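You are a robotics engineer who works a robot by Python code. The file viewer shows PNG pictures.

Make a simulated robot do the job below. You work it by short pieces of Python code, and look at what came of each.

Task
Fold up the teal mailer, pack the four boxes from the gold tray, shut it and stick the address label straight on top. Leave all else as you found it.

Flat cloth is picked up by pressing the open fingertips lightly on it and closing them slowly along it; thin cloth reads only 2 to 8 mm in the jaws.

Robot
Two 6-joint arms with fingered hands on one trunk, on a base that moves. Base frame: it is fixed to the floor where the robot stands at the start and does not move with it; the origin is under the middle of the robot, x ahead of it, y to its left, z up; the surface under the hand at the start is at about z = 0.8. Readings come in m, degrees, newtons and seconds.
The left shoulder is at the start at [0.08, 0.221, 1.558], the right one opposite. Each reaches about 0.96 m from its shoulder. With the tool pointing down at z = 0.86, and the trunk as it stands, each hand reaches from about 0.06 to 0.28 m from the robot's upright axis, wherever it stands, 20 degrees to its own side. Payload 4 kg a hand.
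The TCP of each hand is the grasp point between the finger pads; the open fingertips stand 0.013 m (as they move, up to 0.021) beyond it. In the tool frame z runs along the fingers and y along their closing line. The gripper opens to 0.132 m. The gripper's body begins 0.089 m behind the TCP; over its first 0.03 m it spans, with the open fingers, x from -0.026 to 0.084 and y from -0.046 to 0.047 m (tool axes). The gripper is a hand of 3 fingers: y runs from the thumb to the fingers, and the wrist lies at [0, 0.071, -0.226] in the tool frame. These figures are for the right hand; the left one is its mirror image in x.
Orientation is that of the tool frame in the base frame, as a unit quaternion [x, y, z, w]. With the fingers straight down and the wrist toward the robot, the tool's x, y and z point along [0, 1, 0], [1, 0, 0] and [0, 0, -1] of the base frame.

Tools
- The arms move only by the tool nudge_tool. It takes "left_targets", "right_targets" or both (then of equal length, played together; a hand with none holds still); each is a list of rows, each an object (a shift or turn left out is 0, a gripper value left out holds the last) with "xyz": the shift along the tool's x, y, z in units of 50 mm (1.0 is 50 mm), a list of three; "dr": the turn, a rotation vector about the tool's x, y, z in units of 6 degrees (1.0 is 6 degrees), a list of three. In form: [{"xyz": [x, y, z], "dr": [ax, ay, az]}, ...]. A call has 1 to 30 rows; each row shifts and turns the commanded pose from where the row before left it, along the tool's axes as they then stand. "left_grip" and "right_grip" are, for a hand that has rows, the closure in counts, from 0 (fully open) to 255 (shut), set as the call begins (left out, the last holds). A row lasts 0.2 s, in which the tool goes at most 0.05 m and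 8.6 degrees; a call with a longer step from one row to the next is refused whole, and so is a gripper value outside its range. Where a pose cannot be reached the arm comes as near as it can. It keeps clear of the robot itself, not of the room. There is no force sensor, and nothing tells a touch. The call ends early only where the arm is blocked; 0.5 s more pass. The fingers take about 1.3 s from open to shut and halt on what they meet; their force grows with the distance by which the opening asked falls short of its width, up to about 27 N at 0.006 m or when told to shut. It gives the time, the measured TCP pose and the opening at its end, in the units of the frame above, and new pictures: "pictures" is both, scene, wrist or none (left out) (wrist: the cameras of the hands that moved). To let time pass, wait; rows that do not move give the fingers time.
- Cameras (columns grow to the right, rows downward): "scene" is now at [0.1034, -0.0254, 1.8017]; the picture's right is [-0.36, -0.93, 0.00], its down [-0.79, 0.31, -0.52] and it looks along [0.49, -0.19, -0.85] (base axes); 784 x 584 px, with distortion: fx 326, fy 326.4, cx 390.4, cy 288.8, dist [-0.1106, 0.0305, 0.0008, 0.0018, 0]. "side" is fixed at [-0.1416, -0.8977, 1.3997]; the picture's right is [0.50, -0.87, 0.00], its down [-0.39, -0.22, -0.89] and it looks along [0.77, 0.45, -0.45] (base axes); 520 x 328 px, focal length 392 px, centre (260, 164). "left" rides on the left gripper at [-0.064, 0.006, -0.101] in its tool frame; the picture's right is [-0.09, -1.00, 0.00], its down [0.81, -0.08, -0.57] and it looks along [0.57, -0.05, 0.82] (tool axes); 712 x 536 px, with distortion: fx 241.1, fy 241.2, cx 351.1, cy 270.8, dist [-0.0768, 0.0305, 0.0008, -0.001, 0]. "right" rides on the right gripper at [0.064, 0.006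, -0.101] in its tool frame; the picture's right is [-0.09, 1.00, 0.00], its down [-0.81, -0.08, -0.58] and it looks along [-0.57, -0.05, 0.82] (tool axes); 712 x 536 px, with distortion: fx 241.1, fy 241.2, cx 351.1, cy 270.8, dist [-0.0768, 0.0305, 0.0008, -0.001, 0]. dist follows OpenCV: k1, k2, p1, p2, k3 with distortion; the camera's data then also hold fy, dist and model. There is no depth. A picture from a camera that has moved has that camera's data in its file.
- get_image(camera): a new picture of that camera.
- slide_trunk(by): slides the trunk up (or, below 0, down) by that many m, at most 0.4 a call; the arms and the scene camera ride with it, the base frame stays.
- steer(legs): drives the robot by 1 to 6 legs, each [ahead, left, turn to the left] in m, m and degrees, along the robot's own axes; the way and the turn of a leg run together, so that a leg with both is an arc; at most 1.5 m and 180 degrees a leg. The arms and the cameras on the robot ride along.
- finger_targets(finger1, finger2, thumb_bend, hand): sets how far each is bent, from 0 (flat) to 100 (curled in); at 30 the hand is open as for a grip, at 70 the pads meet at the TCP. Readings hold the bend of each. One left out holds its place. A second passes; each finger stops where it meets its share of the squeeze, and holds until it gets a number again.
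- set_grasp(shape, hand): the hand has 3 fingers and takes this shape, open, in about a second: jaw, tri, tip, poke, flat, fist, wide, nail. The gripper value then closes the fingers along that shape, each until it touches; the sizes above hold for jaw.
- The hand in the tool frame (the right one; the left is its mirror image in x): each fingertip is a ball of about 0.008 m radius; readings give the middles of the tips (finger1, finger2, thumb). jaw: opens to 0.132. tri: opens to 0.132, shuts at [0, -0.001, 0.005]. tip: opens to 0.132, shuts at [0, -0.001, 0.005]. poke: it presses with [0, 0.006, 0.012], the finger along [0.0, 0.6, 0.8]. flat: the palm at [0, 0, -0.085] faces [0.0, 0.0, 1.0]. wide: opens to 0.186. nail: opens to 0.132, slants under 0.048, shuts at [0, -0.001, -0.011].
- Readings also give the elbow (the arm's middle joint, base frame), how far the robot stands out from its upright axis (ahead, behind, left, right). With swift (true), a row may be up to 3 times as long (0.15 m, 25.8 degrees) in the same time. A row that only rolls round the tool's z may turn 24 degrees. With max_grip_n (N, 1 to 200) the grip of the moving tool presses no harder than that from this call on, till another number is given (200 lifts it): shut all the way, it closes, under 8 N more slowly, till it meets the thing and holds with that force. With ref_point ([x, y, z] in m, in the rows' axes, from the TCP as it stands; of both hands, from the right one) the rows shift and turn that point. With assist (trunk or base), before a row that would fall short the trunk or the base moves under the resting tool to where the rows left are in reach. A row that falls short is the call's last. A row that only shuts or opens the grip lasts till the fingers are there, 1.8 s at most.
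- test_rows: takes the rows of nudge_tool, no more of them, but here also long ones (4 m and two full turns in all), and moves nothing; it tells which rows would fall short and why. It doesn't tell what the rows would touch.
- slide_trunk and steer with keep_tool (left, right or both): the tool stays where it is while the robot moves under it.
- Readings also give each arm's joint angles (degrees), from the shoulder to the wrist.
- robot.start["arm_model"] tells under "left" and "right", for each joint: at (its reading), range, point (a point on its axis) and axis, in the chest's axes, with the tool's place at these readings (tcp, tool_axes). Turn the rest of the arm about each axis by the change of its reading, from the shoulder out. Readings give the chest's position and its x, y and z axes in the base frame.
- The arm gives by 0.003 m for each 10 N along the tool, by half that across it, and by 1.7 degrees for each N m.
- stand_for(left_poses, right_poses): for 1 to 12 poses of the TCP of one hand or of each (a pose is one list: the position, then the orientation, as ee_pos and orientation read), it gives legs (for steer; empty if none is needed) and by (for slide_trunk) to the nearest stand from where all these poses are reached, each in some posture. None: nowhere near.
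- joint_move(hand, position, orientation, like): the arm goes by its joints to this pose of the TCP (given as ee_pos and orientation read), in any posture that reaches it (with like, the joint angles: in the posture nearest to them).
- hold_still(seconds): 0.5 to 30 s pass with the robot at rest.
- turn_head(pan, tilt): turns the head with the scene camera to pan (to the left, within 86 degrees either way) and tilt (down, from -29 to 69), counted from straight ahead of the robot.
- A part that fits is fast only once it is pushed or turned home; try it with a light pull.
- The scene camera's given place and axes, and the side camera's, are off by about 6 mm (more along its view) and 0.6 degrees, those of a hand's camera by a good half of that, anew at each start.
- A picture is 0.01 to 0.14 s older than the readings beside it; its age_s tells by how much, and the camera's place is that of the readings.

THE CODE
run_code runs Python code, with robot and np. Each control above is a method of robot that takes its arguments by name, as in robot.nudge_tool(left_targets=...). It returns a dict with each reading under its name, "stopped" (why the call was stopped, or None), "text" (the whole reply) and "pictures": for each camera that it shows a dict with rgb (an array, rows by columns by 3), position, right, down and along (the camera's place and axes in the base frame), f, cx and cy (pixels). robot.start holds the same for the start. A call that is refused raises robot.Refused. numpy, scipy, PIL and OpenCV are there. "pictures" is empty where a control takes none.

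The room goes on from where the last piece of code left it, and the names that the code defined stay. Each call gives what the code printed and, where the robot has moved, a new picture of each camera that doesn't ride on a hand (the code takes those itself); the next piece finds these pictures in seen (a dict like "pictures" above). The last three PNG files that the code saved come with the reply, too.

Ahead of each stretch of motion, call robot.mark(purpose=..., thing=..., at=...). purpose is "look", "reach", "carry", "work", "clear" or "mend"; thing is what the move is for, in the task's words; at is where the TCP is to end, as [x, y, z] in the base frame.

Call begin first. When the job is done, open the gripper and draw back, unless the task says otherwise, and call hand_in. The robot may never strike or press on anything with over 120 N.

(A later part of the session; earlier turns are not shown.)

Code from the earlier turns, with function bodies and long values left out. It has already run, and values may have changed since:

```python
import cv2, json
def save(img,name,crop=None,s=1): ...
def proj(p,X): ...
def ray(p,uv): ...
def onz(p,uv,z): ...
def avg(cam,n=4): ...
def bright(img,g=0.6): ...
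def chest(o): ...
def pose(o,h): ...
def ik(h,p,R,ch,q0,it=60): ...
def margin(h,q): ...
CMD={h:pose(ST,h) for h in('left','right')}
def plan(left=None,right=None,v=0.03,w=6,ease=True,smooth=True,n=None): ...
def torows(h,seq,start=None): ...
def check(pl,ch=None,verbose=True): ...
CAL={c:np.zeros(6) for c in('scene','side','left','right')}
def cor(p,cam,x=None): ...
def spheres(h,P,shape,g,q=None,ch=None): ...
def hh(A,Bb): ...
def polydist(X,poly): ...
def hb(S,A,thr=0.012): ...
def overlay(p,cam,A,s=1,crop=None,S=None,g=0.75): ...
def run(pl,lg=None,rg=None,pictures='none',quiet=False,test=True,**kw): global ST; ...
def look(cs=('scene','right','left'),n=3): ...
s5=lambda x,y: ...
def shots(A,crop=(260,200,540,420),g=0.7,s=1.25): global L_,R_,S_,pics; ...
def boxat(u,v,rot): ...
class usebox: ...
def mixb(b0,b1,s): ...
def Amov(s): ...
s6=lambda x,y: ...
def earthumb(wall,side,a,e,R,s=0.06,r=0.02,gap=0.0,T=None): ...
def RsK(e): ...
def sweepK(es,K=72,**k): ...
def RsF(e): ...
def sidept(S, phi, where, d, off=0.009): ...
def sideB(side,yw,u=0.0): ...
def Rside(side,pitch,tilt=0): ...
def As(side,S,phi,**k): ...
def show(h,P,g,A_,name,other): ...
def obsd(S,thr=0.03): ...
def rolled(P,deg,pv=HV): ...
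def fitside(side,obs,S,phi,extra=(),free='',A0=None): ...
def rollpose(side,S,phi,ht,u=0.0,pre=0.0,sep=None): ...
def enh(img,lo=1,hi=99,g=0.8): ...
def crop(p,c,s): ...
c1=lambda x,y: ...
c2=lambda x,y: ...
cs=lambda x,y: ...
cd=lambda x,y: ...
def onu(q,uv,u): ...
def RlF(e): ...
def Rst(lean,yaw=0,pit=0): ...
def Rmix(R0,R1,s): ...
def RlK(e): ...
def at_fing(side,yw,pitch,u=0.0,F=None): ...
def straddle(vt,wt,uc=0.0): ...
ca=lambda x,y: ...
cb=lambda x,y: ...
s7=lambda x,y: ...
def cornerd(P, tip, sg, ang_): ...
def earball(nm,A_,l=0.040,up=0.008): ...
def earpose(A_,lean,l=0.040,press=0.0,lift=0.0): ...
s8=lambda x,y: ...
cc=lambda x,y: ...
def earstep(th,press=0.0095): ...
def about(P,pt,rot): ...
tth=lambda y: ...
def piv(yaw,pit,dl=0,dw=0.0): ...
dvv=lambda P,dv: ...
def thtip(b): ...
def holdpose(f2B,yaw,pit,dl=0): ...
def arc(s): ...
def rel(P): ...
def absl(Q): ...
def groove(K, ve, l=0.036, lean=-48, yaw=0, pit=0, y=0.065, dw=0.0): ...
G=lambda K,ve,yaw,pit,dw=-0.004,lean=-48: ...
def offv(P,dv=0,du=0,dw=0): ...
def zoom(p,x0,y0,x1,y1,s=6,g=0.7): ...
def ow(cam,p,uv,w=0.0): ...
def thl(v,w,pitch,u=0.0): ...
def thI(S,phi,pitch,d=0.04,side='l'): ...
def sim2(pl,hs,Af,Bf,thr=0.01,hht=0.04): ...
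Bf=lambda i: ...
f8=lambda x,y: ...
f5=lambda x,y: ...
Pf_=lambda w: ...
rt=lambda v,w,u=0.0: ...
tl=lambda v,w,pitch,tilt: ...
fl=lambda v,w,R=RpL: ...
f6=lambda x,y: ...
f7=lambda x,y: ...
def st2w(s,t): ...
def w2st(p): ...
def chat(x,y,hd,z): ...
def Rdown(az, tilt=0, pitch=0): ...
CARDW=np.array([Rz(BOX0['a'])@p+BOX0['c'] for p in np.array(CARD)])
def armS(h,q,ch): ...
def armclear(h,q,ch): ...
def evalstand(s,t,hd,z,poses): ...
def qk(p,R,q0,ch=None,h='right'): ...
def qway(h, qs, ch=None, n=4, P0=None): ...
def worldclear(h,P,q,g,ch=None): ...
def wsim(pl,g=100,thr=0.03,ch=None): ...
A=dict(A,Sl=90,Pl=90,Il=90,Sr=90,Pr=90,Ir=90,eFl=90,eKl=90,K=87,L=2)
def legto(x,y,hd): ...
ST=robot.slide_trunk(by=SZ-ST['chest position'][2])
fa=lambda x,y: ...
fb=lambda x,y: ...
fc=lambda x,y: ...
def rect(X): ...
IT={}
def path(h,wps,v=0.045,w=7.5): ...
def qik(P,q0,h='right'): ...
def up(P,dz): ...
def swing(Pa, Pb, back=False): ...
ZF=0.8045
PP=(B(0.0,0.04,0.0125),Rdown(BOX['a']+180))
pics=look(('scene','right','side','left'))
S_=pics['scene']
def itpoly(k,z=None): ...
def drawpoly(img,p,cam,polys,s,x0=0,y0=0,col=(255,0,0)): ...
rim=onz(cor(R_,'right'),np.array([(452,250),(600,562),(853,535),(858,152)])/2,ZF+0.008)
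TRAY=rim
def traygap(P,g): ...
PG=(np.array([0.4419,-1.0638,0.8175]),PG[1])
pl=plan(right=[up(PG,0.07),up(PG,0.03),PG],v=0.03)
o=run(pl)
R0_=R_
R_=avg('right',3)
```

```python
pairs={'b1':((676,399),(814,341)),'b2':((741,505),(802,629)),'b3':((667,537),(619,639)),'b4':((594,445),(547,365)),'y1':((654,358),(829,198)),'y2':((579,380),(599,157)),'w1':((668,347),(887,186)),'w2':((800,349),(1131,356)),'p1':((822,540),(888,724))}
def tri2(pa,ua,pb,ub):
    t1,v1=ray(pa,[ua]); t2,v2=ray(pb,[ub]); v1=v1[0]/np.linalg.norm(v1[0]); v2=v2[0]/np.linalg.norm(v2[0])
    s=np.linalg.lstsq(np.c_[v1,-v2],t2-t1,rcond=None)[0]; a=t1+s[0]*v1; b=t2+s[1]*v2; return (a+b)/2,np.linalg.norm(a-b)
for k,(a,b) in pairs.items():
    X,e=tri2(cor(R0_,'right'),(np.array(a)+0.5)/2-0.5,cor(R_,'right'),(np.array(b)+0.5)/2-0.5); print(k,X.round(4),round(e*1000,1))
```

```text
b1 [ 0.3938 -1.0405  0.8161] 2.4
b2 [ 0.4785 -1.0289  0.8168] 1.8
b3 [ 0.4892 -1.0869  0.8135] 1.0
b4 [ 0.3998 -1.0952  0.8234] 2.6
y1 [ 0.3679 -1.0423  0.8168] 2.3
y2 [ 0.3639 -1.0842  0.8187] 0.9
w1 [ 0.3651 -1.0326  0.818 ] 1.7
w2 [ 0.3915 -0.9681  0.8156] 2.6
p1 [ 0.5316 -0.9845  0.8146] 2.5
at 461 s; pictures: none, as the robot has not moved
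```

```python
def itemS(P,w,l,off=(0,0),h=0.012):
    pts=np.array([[x+off[0],y+off[1],z] for x in np.linspace(-l/2,l/2,9) for y in np.linspace(-w/2,w/2,7) for z in (0.013-h,0.013)])
    return (P[0]+pts@P[1].T,np.zeros(len(pts)),['item']*len(pts))
def carrysim(pl,g,w,l,off=(0,0),thr=0.015):
    Q=check(pl)['right']
    for i,(P,q) in enumerate(zip(pl['right'],Q)):
        c={k:round(v*1000) for k,v in worldclear('right',P,q,g).items() if v<0.03}
        S=spheres('right',P,'jaw',g,q); b=hb(S,A,thr); b.pop('table',None)
        s=''
        if w:
            I=itemS(P,w,l,off); bi=hb(I,A,thr+0.005); bi.pop('table',None); dc=polydist(I[0],CARDW).min()
            if bi: s+=' item %s'%bi
            if dc<0.04: s+=' itemcard %d'%(dc*1000)
        SL=spheres('left',CMD['left'],'jaw',174,ST['left_joint angles']); d=hh(SL,S)
        if d[0]<50 and False: s+=' HH%s'%(d,)
        if c or b or s: print(i,P[0].round(3),c or '',str(b).replace("'","") if b else '',s.replace("'",""))
PG2=up(PG,-0.0015)
W=[up(PG2,0.03)]+swing(up(PG2,0.09),up(PP,0.16))+[up(PP,0.08),up(PP,0.03),up(PP,0.002)]
cm=dict(CMD); CMD['right']=PG2
pl=plan(right=W,v=0.045,w=7.5); CMD.update(cm)
carrysim(pl,135,0.0586,0.086)
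print([np.round(p[0],3).tolist() for p in pl['right']])
```

```text
right rows 38 min margin 16 max err 0.0001 max joint step 9 end q [ -61.   41.    0.   40.  -32.  -54. -126.]
29 [ 0.656 -0.163  1.027]  {T: (11, th0)} 
30 [ 0.654 -0.129  1.008]  {T: (11, th0)} 
31 [ 0.649 -0.091  0.99 ]  {T: (13, th0)} 
32 [ 0.647 -0.08   0.966]  {L: (14, th0), T: (15, th0)} 
33 [ 0.647 -0.08   0.933]  {L: (13, th0)} 
34 [ 0.647 -0.08   0.899]  {L: (12, th0)} 
35 [ 0.647 -0.08   0.87 ]  {L: (12, th0)} 
36 [ 0.647 -0.08   0.843]  {L: (11, th0)} 
37 [ 0.647 -0.08   0.818]  {base: (1, f12), F: (14, f10), K: (11, th0), L: (12, th0)}  item {base: (1, item)}
[[0.442, -1.064, 0.841], [0.442, -1.064, 0.868], [0.442, -1.064, 0.897], [0.442, -1.063, 0.928], [0.443, -1.059, 0.961], [0.444, -1.053, 0.995], [0.446, -1.04, 1.03], [0.451, -1.022, 1.064], [0.463, -0.996, 1.09], [0.491, -0.967, 1.099], [0.524, -0.941, 1.103], [0.556, -0.911, 1.107], [0.586, -0.879, 1.112], [0.614, -0.844, 1.116], [0.639, -0.807, 1.118], [0.662, -0.766, 1.12], [0.68, -0.724, 1.119], [0.694, -0.679, 1.116], [0.703, -0.634, 1.112], [0.709, -0.587, 1.106], [0.709, -0.541, 1.1], [0.706, -0.495, 1.094], [0.701, -0.45, 1.088], [0.692, -0.405, 1.082], [0.68, -0.362, 1.08], [0.669, -0.319, 1.078], [0.662, -0.277, 1.071], [0.659, -0.237, 1.06], [0.657, -0.199, 1.044], [0.656, -0.163, 1.027], [0.654, -0.129, 1.008], [0.649, -0.091, 0.99], [0.647, -0.08, 0.966], [0.647, -0.08, 0.933], [0.647, -0.08, 0.899], [0.647, -0.08, 0.87], [0.647, -0.08, 0.843], [0.647, -0.08, 0.818]]
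at 461 s; pictures: none, as the robot has not moved
```

```python
robot.mark(purpose='reach',thing='black box on the gold tray',at=PG2[0].tolist())
o=run({'right':[PG2]*5},rg=255,max_grip_n=10)
print(o['right_grip_width'],o['right_fingertips'],pose(o,'right')[0])
R_=avg('right',2); save(overlay(R_,'right',None,2),'a.png')
```

```text
right box [-0.2276 -0.9389  0.0138] err mm [-0.6 -0.4  1.5] deg 0.0 w 0.0561 bend [53.0, 52.0, 54.0]
0.0561 [[0.0117, 0.0369, 0.0048], [-0.0115, 0.0376, 0.0055], [-0.0004, -0.0356, 0.0036]] [ 0.4413 -1.0642  0.8175]
at 462 s; pictures: scene, side, a.png
```

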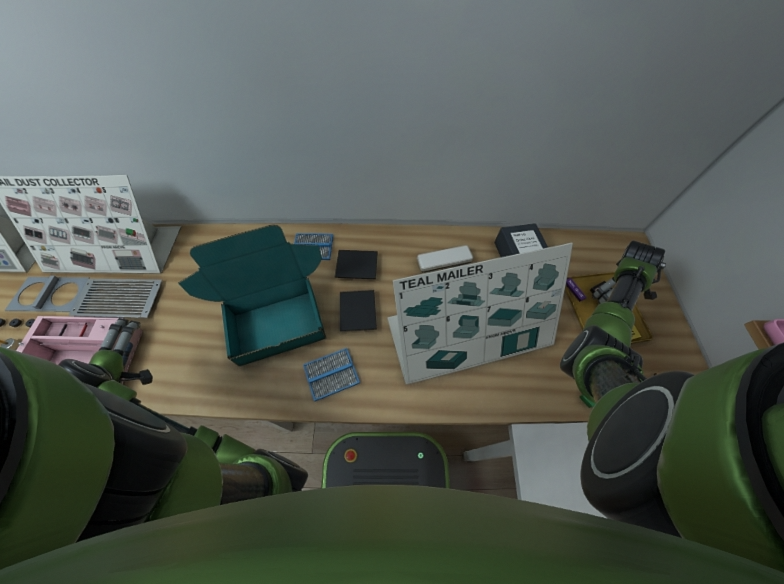

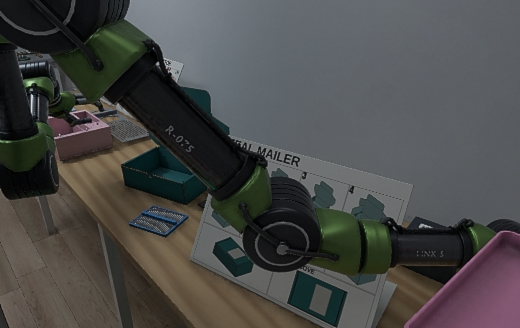

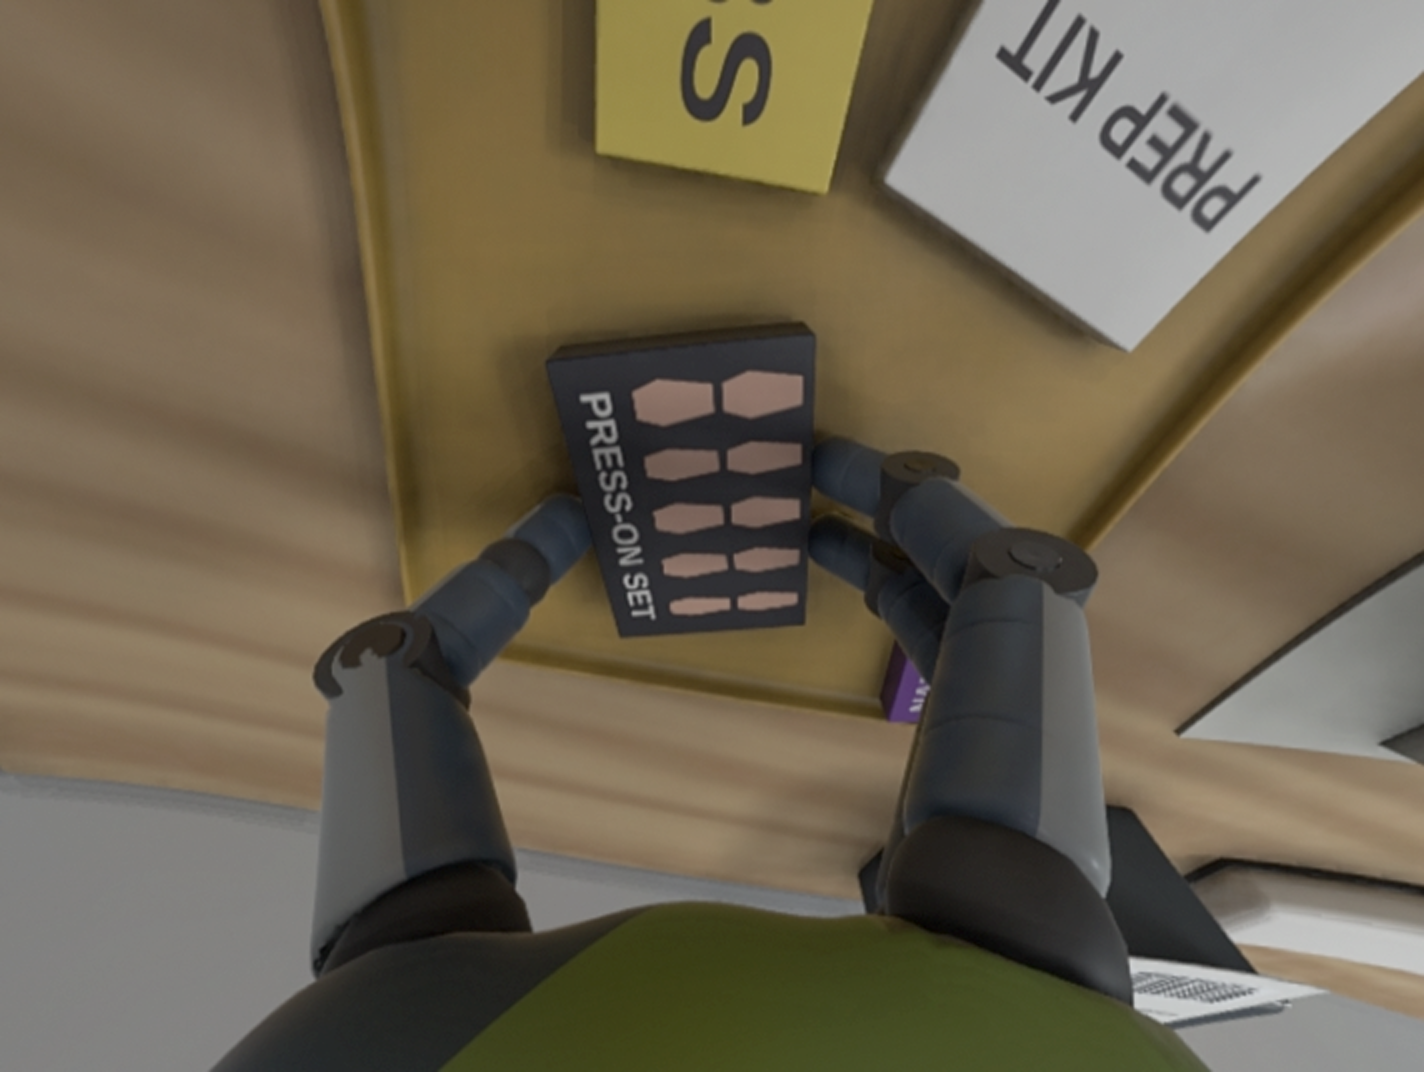

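```python
def over(Pp,dz=0.15,du=-0.014): return offv(up(Pp,dz),du=du)
robot.mark(purpose='carry',thing='black box into the mailer',at=PP[0].tolist())
o=run(plan(right=[up(PG2,0.03),up(PG2,0.075)],v=0.03))
assert abs(o['right_grip_width']-0.056)<0.003
W=swing(up(PG2,0.11),over(PP))+[over(PP,0.125,-0.012)]
pl=plan(right=W,v=0.047,w=8,n=30)
print(max(np.linalg.norm(np.array(r['xyz']))*0.05 for r in torows('right',pl['right'])),max(np.linalg.norm(np.array(r['dr']))*6 for r in torows('right',pl['right'])))
carrysim(pl,135,0.0586,0.086)
R_=avg('right',2); save(overlay(R_,'right',None,1),'a.png')
```

```text
right box [-0.2253 -0.9397  0.0879] err mm [ 1.7 -1.1  0.6] deg 0.0 w 0.0537 bend [53.0, 53.0, 54.0]
0.0513745113901326 5.16834990540691
right rows 30 min margin 16 max err 0.0000 max joint step 7 end q [ -62.   38.    0.   67.  -27.  -75. -137.]
at 464 s; pictures: scene, side, a.png
```

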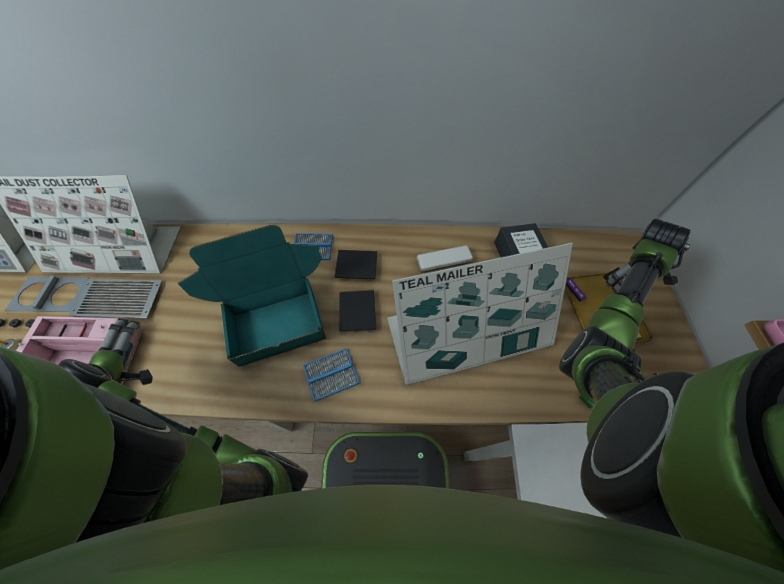

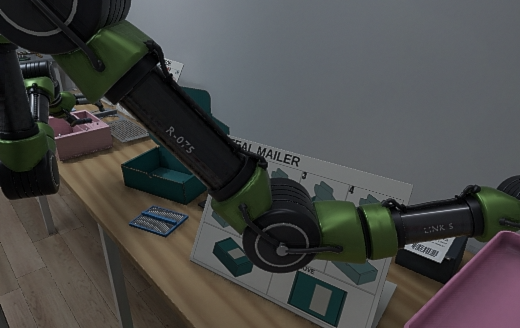

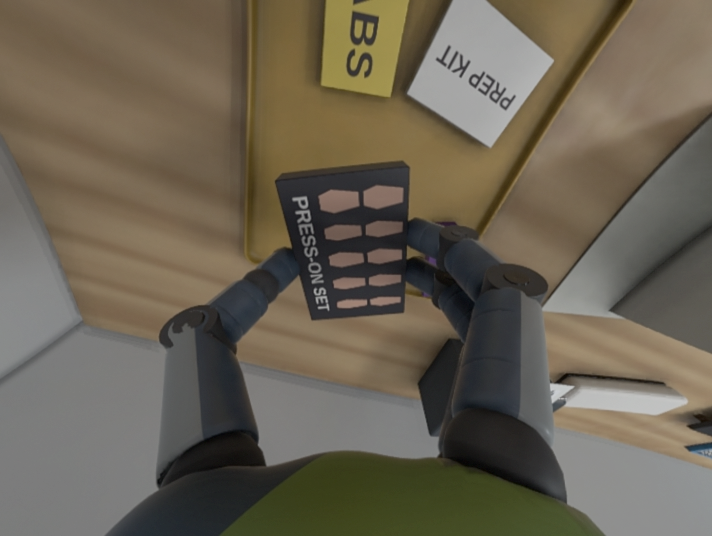

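```python
def steps(pl,h='right'):
    r=torows(h,pl[h]); return round(max(np.linalg.norm(x['xyz'])*0.05 for x in r),4),round(max(np.linalg.norm(x['dr'])*6 for x in r),1)
W=swing(up(PG2,0.11),over(PP,0.14))
pl=plan(right=W,v=0.047,w=8,n=30)
print(steps(pl))
if steps(pl)[0]>0.0495: pl=plan(right=W,v=0.047,w=8,n=30,ease=False); print(steps(pl))
carrysim(pl,135,0.0586,0.086)
o=run(pl)
shots(A,crop=(160,200,440,420))
```

```text
(np.float64(0.0509), np.float64(4.9))
(np.float64(0.0434), np.float64(5.6))
right rows 30 min margin 16 max err 0.0000 max joint step 8 end q [ -62.   38.    0.   69.  -27.  -77. -138.]
right box [-0.0124  0.0396  0.1533] err mm [ 1.6 -0.4  0.8] deg 0.3 w 0.0527 bend [54.0, 53.0, 55.0]
at 471 s; pictures: scene, side, a.png, b.png, c.png
```

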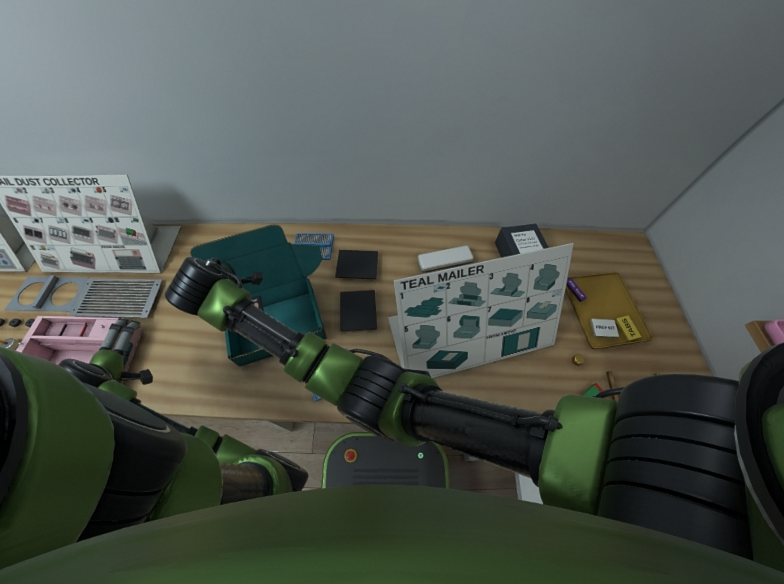

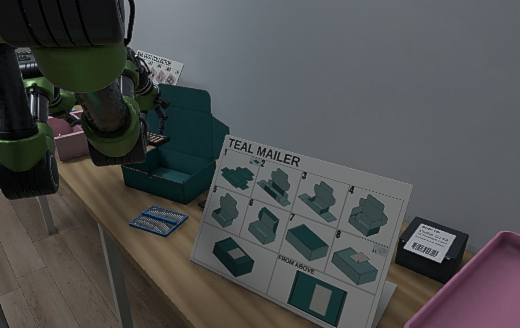

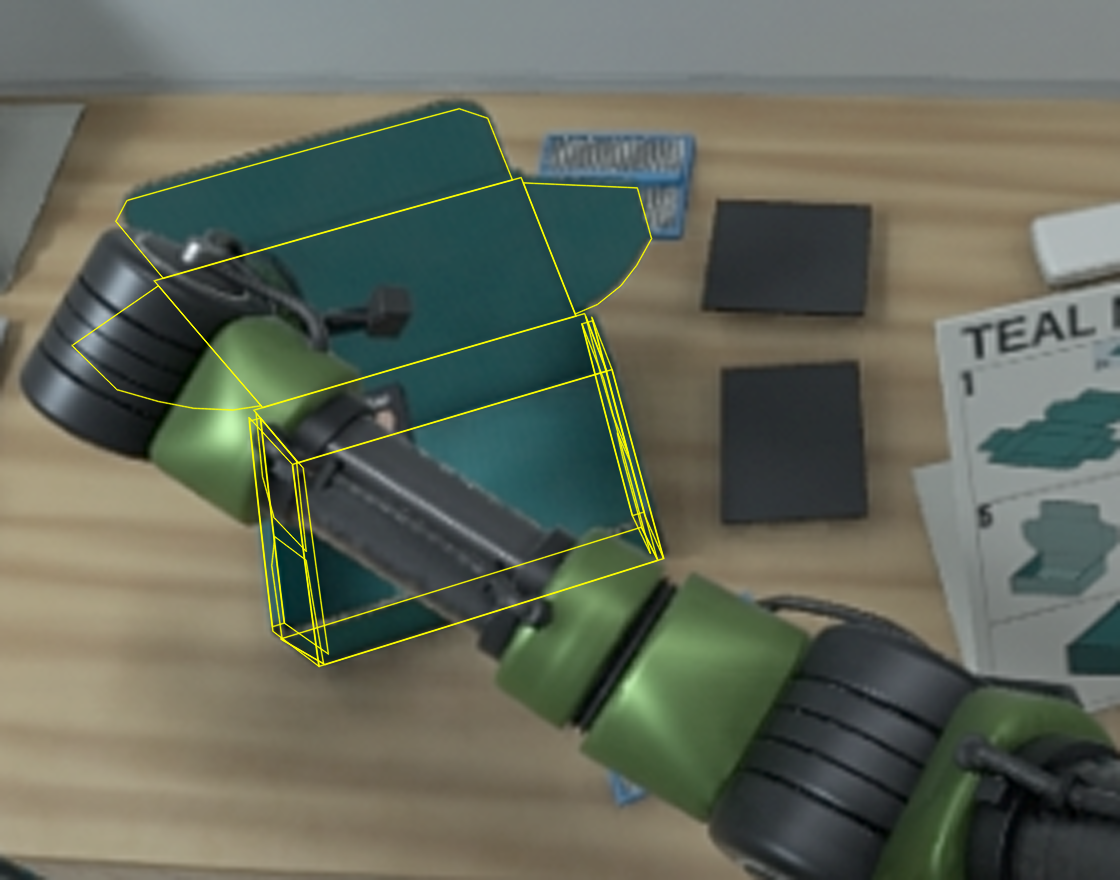

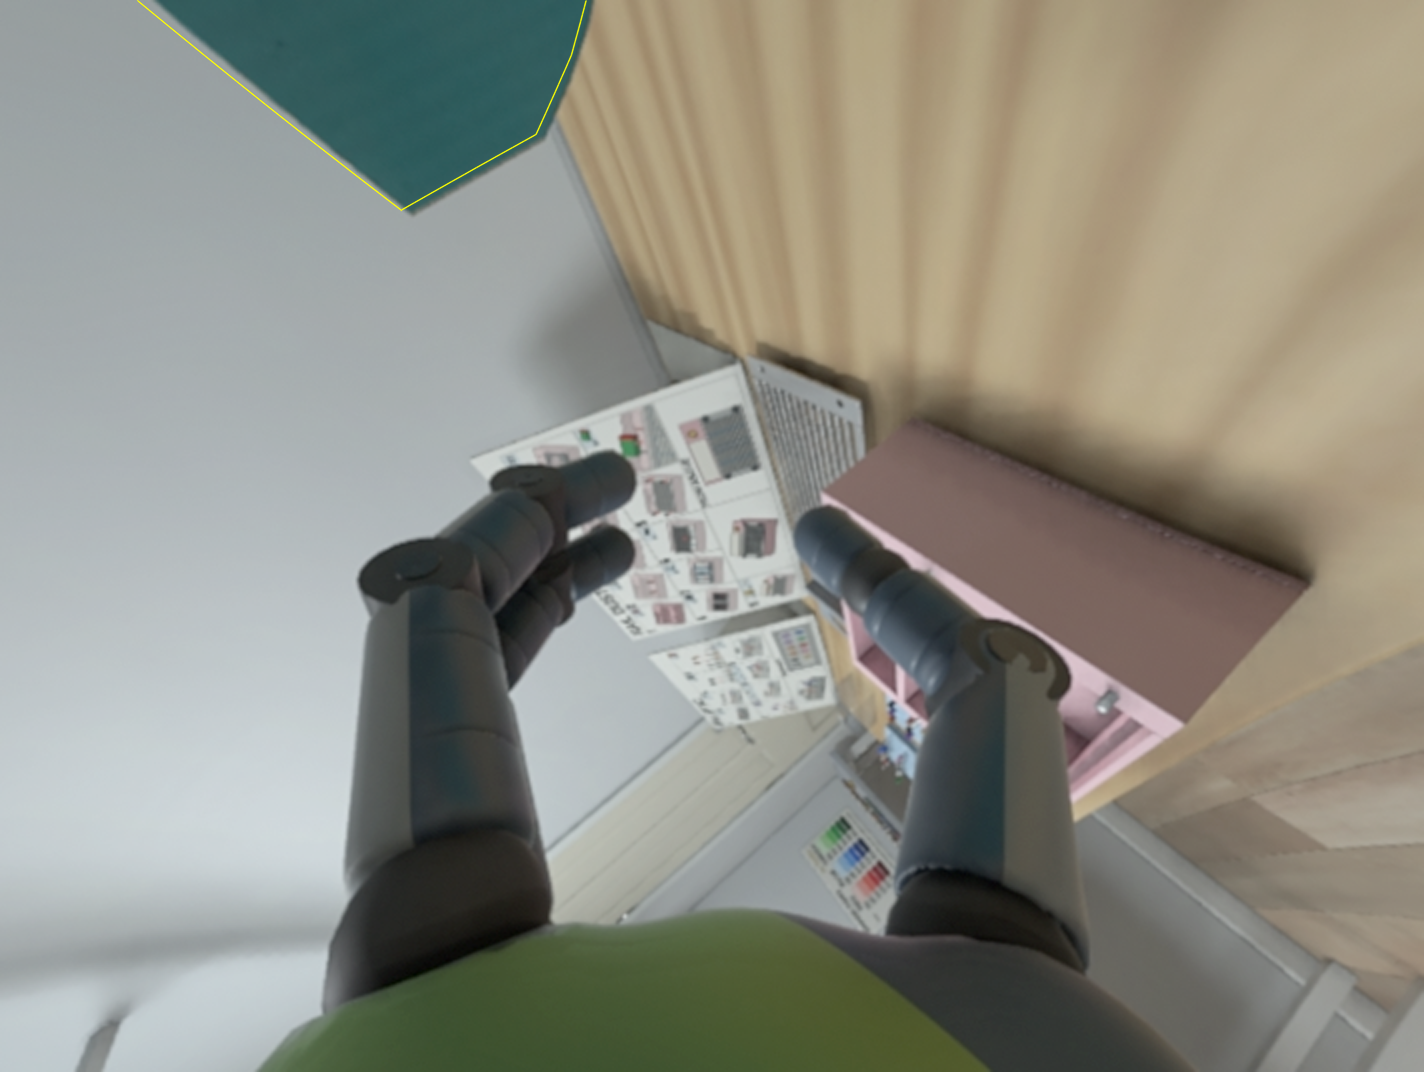

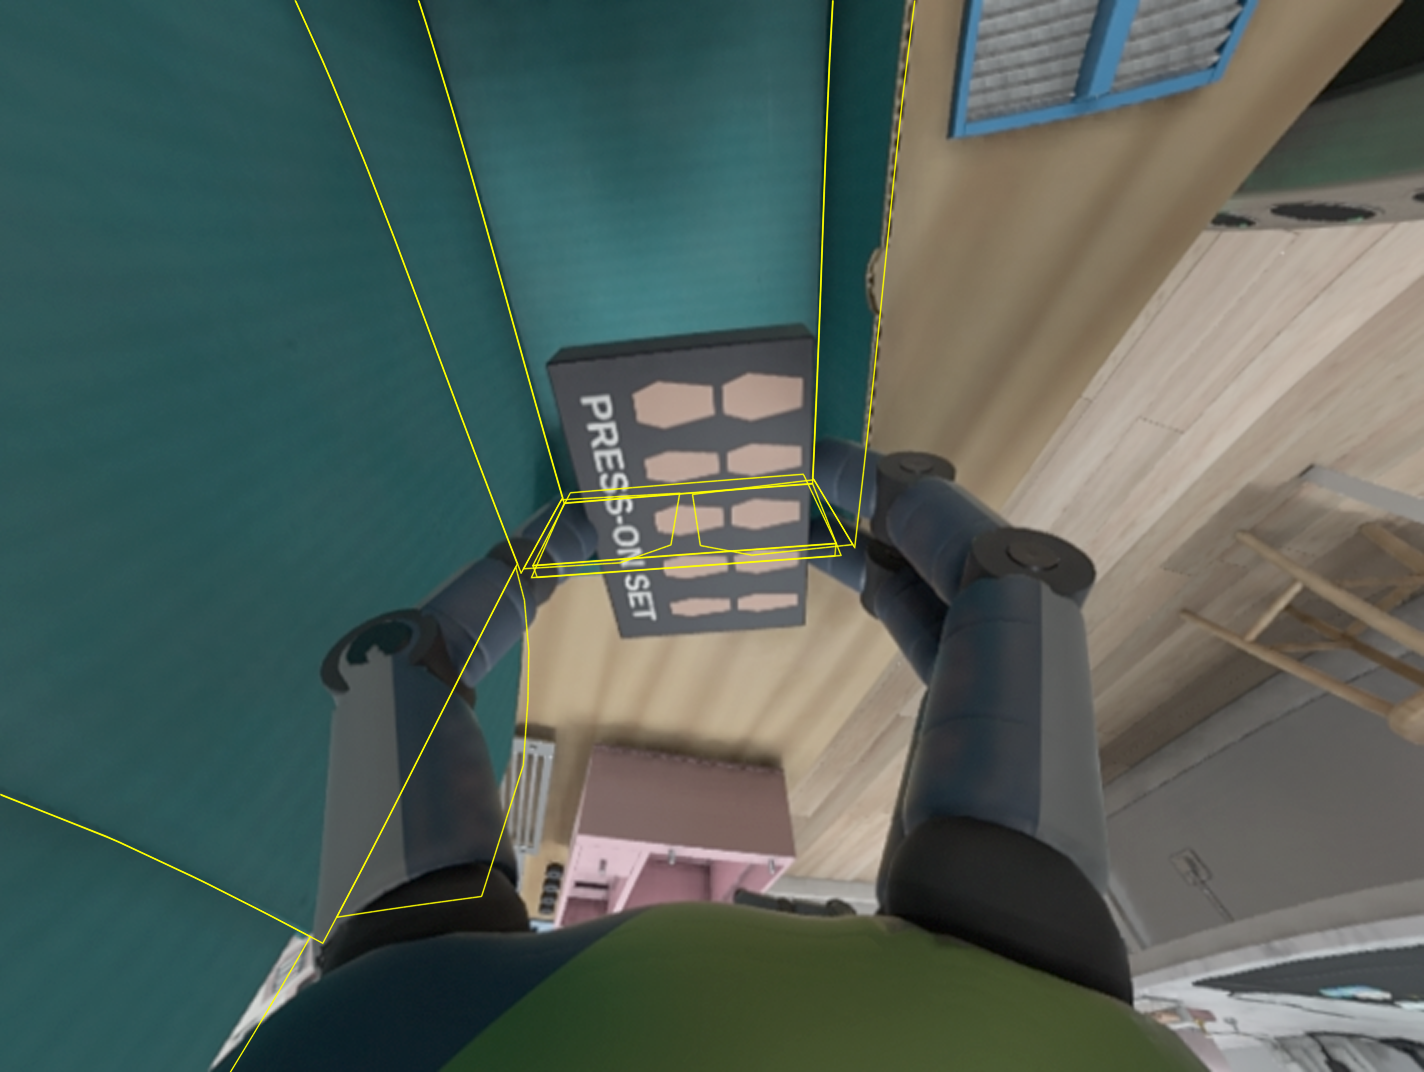

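```python
PPk=offv(PP,du=-0.001,dw=0.0003)
pl=plan(right=[over(PPk,0.09,-0.008),over(PPk,0.05,-0.001),up(PPk,0.02),PPk],v=0.025)
pl['right']+= [PPk]
carrysim(pl,135,0.0586,0.086,thr=0.01)
o=run(pl)
robot.mark(purpose='clear',thing='black box in the mailer',at=over(PPk,0.14)[0].tolist())
o=run({'right':[PPk]*2},rg=120)
shots(A,crop=(160,200,440,420))
```

```text
right rows 8 min margin 34 max err 0.0000 max joint step 5 end q [ -61.   41.    0.   42.  -31.  -55. -126.]
5 [ 0.646 -0.08   0.832]    item {base: (15, item)}
6 [ 0.646 -0.08   0.817]  {base: (0, f12)}  item {base: (0, item)}
7 [ 0.646 -0.08   0.817]  {base: (0, f12)}  item {base: (0, item)}
right box [-0.0005  0.0408  0.0156] err mm [0.5 0.8 2.8] deg 0.4 w 0.0527 bend [54.0, 53.0, 55.0]
right box [-0.0006  0.0406  0.0153] err mm [0.4 0.6 2.5] deg 0.3 w 0.0693 bend [49.0, 49.0, 49.0]
at 474 s; pictures: scene, side, a.png, b.png, c.png
```

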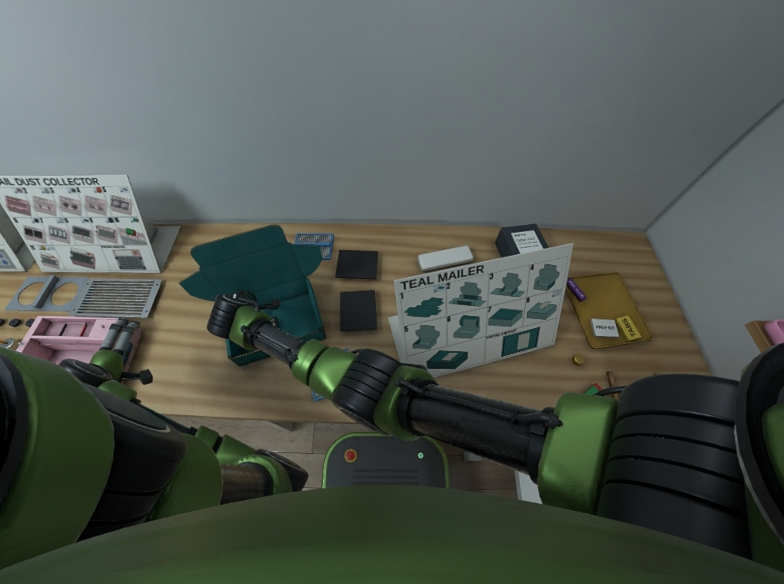

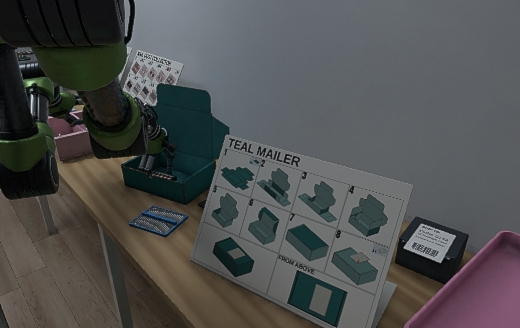

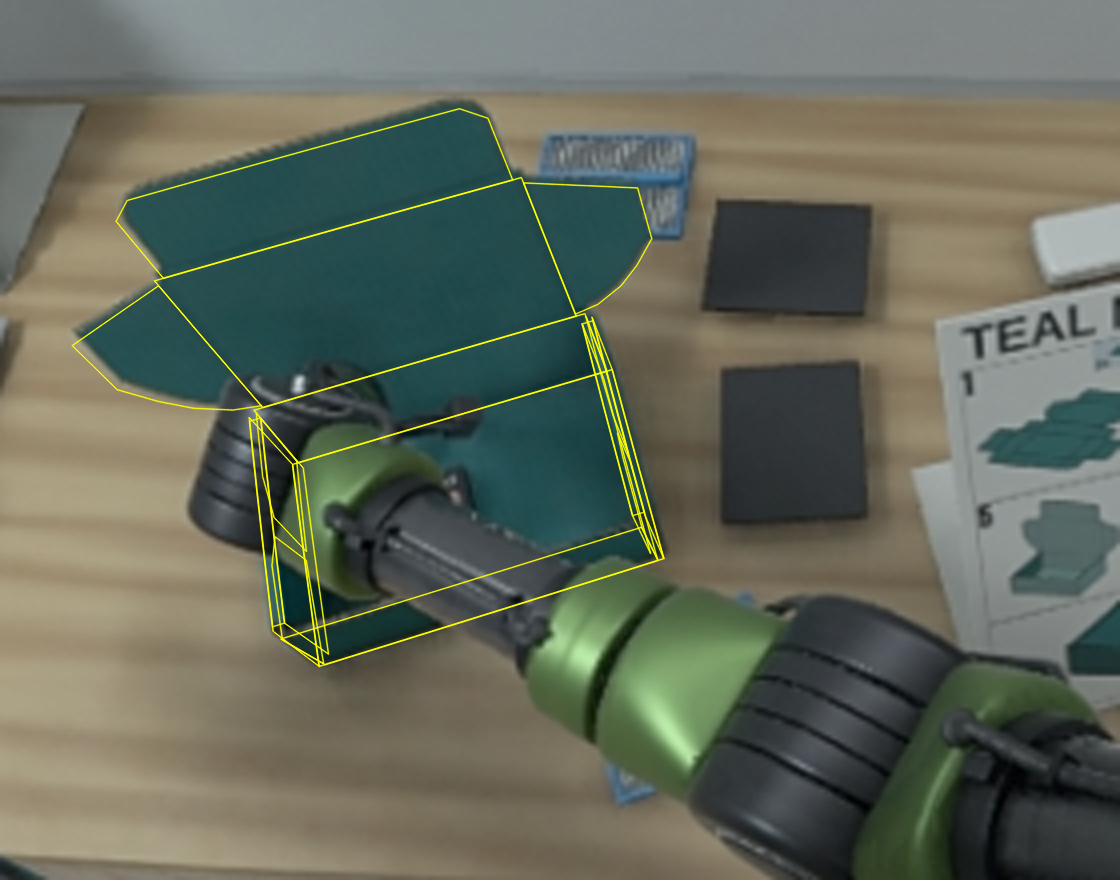

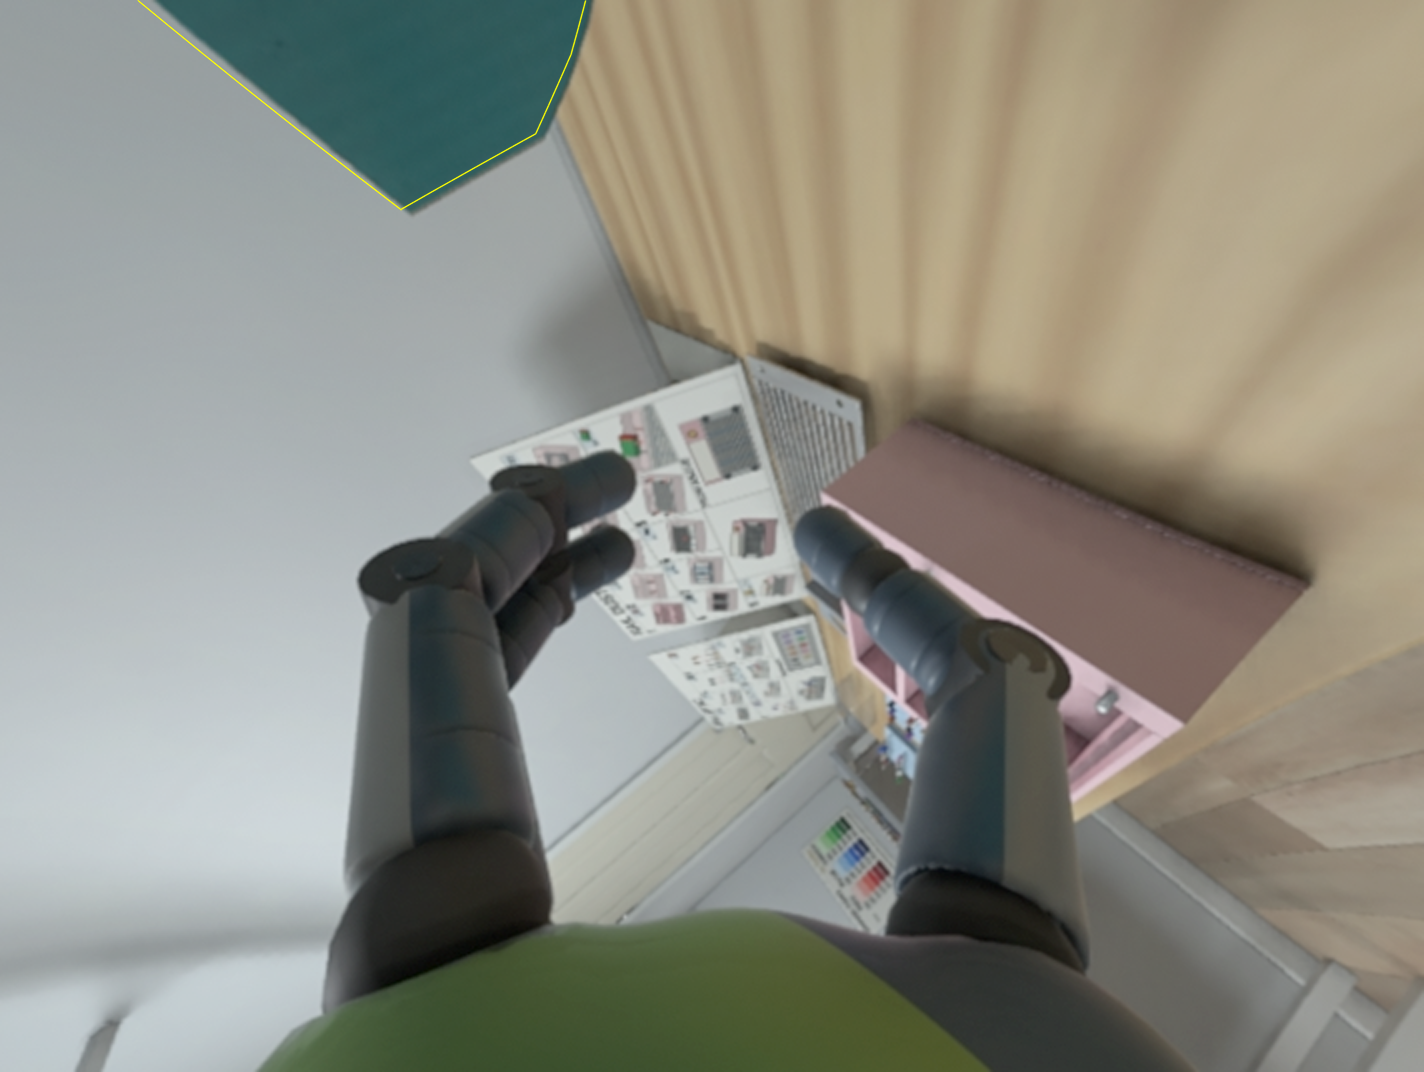

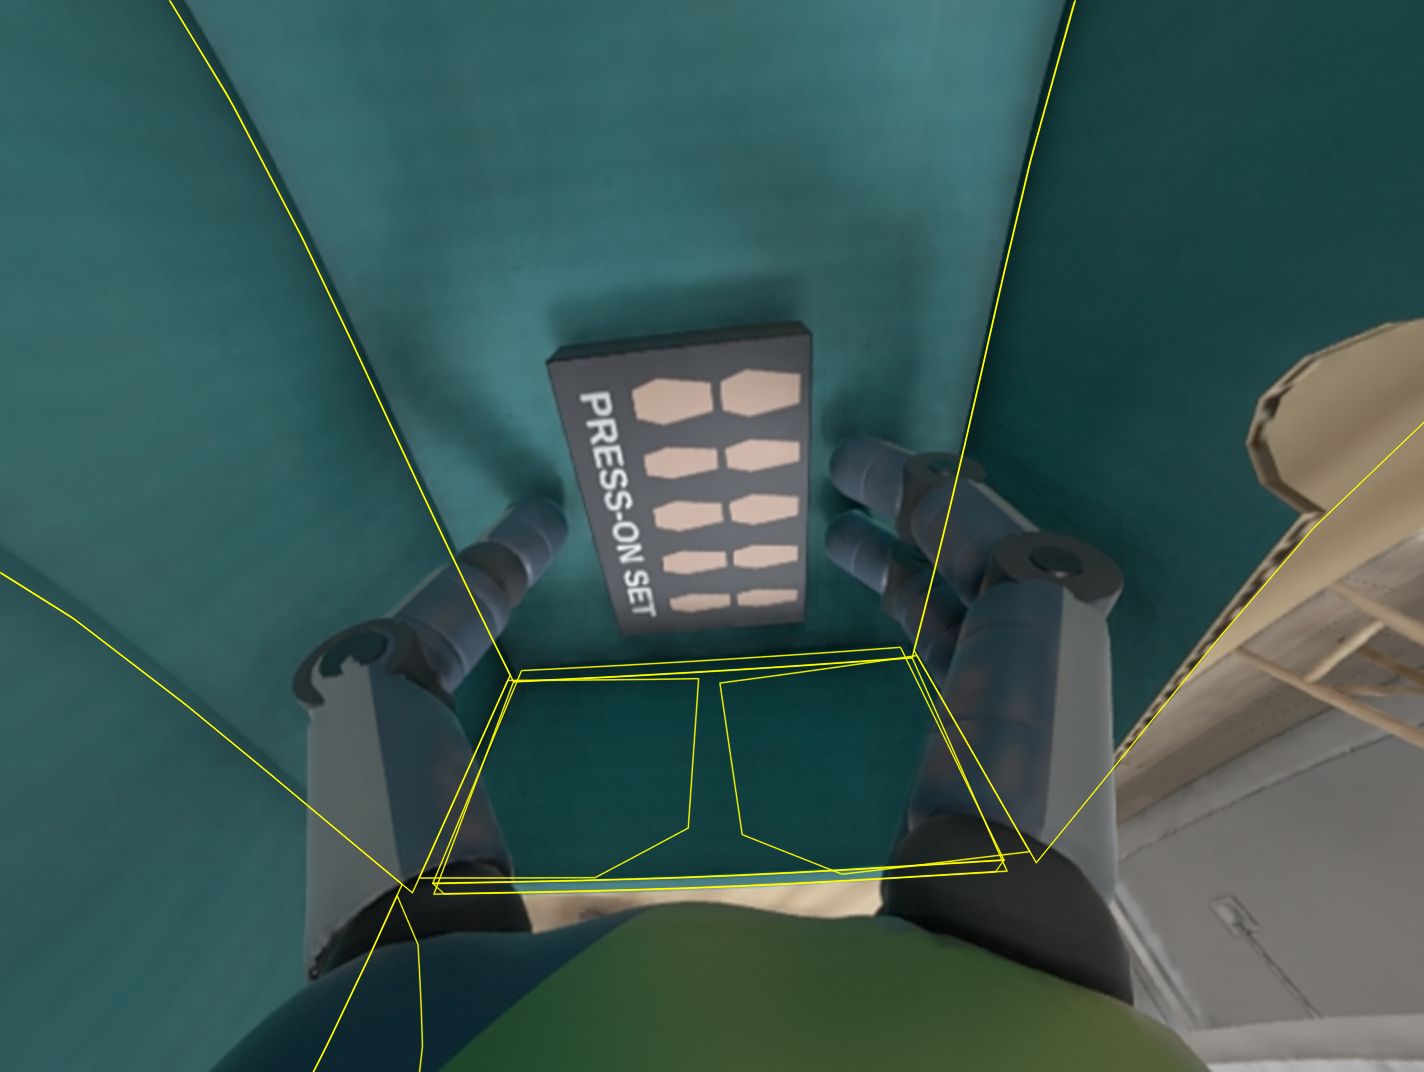

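```python
ITB=IT.pop('black')
IT['white']=(IT['white'][0]+[-0.001,-0.0015,0],)+IT['white'][1:]
IT['yellow']=(IT['yellow'][0]+[-0.0012,-0.0007,0],)+IT['yellow'][1:]
def g_of(w): return int(round(100+(0.0793-w)/0.000495))
def opt(name,P,g,q0):
    q,e=ik('right',*P,chest(ST),np.array(q0,float),300)
    print(name,'e%.4f'%e,q.round(0),'m%.0f'%margin('right',q),{k:float(v) for k,v in traygap(P,g).items()},{k:round(v*1000) for k,v in worldclear('right',P,q,g).items()})
c,az,w,l=IT['white']; c=np.r_[c[:2],0.816]
for sh_ in (0,0.003):
  for dx in (0,0.008):
    R=Rdown(az-90); opt('white short',(c+R[:,1]*sh_+R[:,0]*dx,R),g_of(l+0.016),[41,30,0,60,-20,-60,-30])
R=Rdown(az+90); opt('white short flip',(c,R),g_of(l+0.016),[41,30,0,60,-20,-60,150])
c,az,w,l=IT['yellow']; c=np.r_[c[:2],0.816]; R=Rdown(az)
for dx in (0,0.008,0.015):
    opt('yellow',(c+R[:,0]*dx-R[:,1]*0.004,R),g_of(w+0.012),[41,30,0,60,-20,-60,-140])
```

```text
white short e0.0002 [  43.   38.    0.   46.  -26. -115.  -43.] m0 {'rim': -7.6, 'white': 8.2, 'yellow': 23.4, 'purple': 44.8} {'shelfA': 91, 'cardA': 101, 'shelfH': 197, 'cardH': 97}
white short e0.0059 [  42.   37.    0.   48.  -26. -115.  -43.] m0 {'rim': -6.6, 'white': 8.2, 'yellow': 31.1, 'purple': 41.1} {'shelfA': 98, 'cardA': 95, 'shelfH': 197, 'cardH': 89}
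white short e0.0002 [  43.   38.    0.   45.  -26. -115.  -43.] m0 {'rim': -5.4, 'white': 6.2, 'yellow': 24.5, 'purple': 42.2} {'shelfA': 91, 'cardA': 100, 'shelfH': 199, 'cardH': 97}
white short e0.0040 [  42.   37.    0.   47.  -26. -115.  -43.] m0 {'rim': -3.7, 'white': 6.2, 'yellow': 31.9, 'purple': 38.4} {'shelfA': 97, 'cardA': 94, 'shelfH': 200, 'cardH': 89}
white short flip e0.0001 [ 53.  18.   0.  79.  31. -71. 127.] m44 {'rim': -7.9, 'white': 8.2, 'yellow': 35.2, 'purple': 52.4} {'shelfA': 97, 'cardA': 163, 'shelfH': 101, 'cardH': 144}
yellow e0.0000 [  49.   26.    0.   67.  -21.  -58. -147.] m25 {'rim': -1.3, 'white': -7.6, 'yellow': 2.0, 'purple': 105.0} {'shelfA': 97, 'cardA': 139, 'shelfH': 132, 'cardH': 160}
yellow e0.0000 [  50.   25.    0.   68.  -20.  -58. -148.] m24 {'rim': -1.9, 'white': -7.6, 'yellow': 2.0, 'purple': 112.5} {'shelfA': 95, 'cardA': 143, 'shelfH': 127, 'cardH': 164}
yellow e0.0000 [  51.   24.    0.   69.  -20.  -58. -149.] m23 {'rim': -2.8, 'white': -6.4, 'yellow': 2.0, 'purple': 119.1} {'shelfA': 94, 'cardA': 148, 'shelfH': 123, 'cardH': 168}
at 474 s; pictures: none, as the robot has not moved
```

```python
def topview(Ps,p=None,cam='right',z=0.8165,x0=0.25,x1=0.57,y0=-1.17,y1=-0.89,s=3500):
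    H=int((x1-x0)*s);Wd=int((y1-y0)*s)
    X=np.stack(list(np.meshgrid(np.linspace(x1,x0,H),np.linspace(y1,y0,Wd),indexing='ij'))+[np.full((H,Wd),z)],-1)
    u=proj(cor(p,cam),X).astype(np.float32); img=cv2.remap(bright(p['rgb'],0.75),u[...,0],u[...,1],cv2.INTER_CUBIC)
    px=lambda P:(int((y1-P[1])*s),int((x1-P[0])*s))
    for k in IT: cv2.polylines(img,[np.array([px(P) for P in itpoly(k)])],True,(255,0,0),1)
    cv2.polylines(img,[np.array([px(P) for P in TRAY])],True,(0,255,0),1)
    for (P,g),col in zip(Ps,[(0,0,255),(0,255,255),(255,0,255),(255,255,255)]):
        S=spheres('right',P,'jaw',g)
        for c_,r_ in zip(S[0],S[1]):
            if c_[2]-r_<ZF+0.012: cv2.circle(img,px(c_),int(r_*s),col,1)
    return img
c,az,w,l=IT['white']; c=np.r_[c[:2],0.816]; R=Rdown(az+90); Pw=(c,R)
c,az,w,l_=IT['yellow']; c=np.r_[c[:2],0.816]; R=Rdown(az); Py=(c+R[:,0]*0.011-R[:,1]*0.004,R)
save(topview([(Pw,g_of(l+0.012)),(Py,g_of(w+0.012))],R0_),'a.png')
```

```text
at 474 s; pictures: a.png
```

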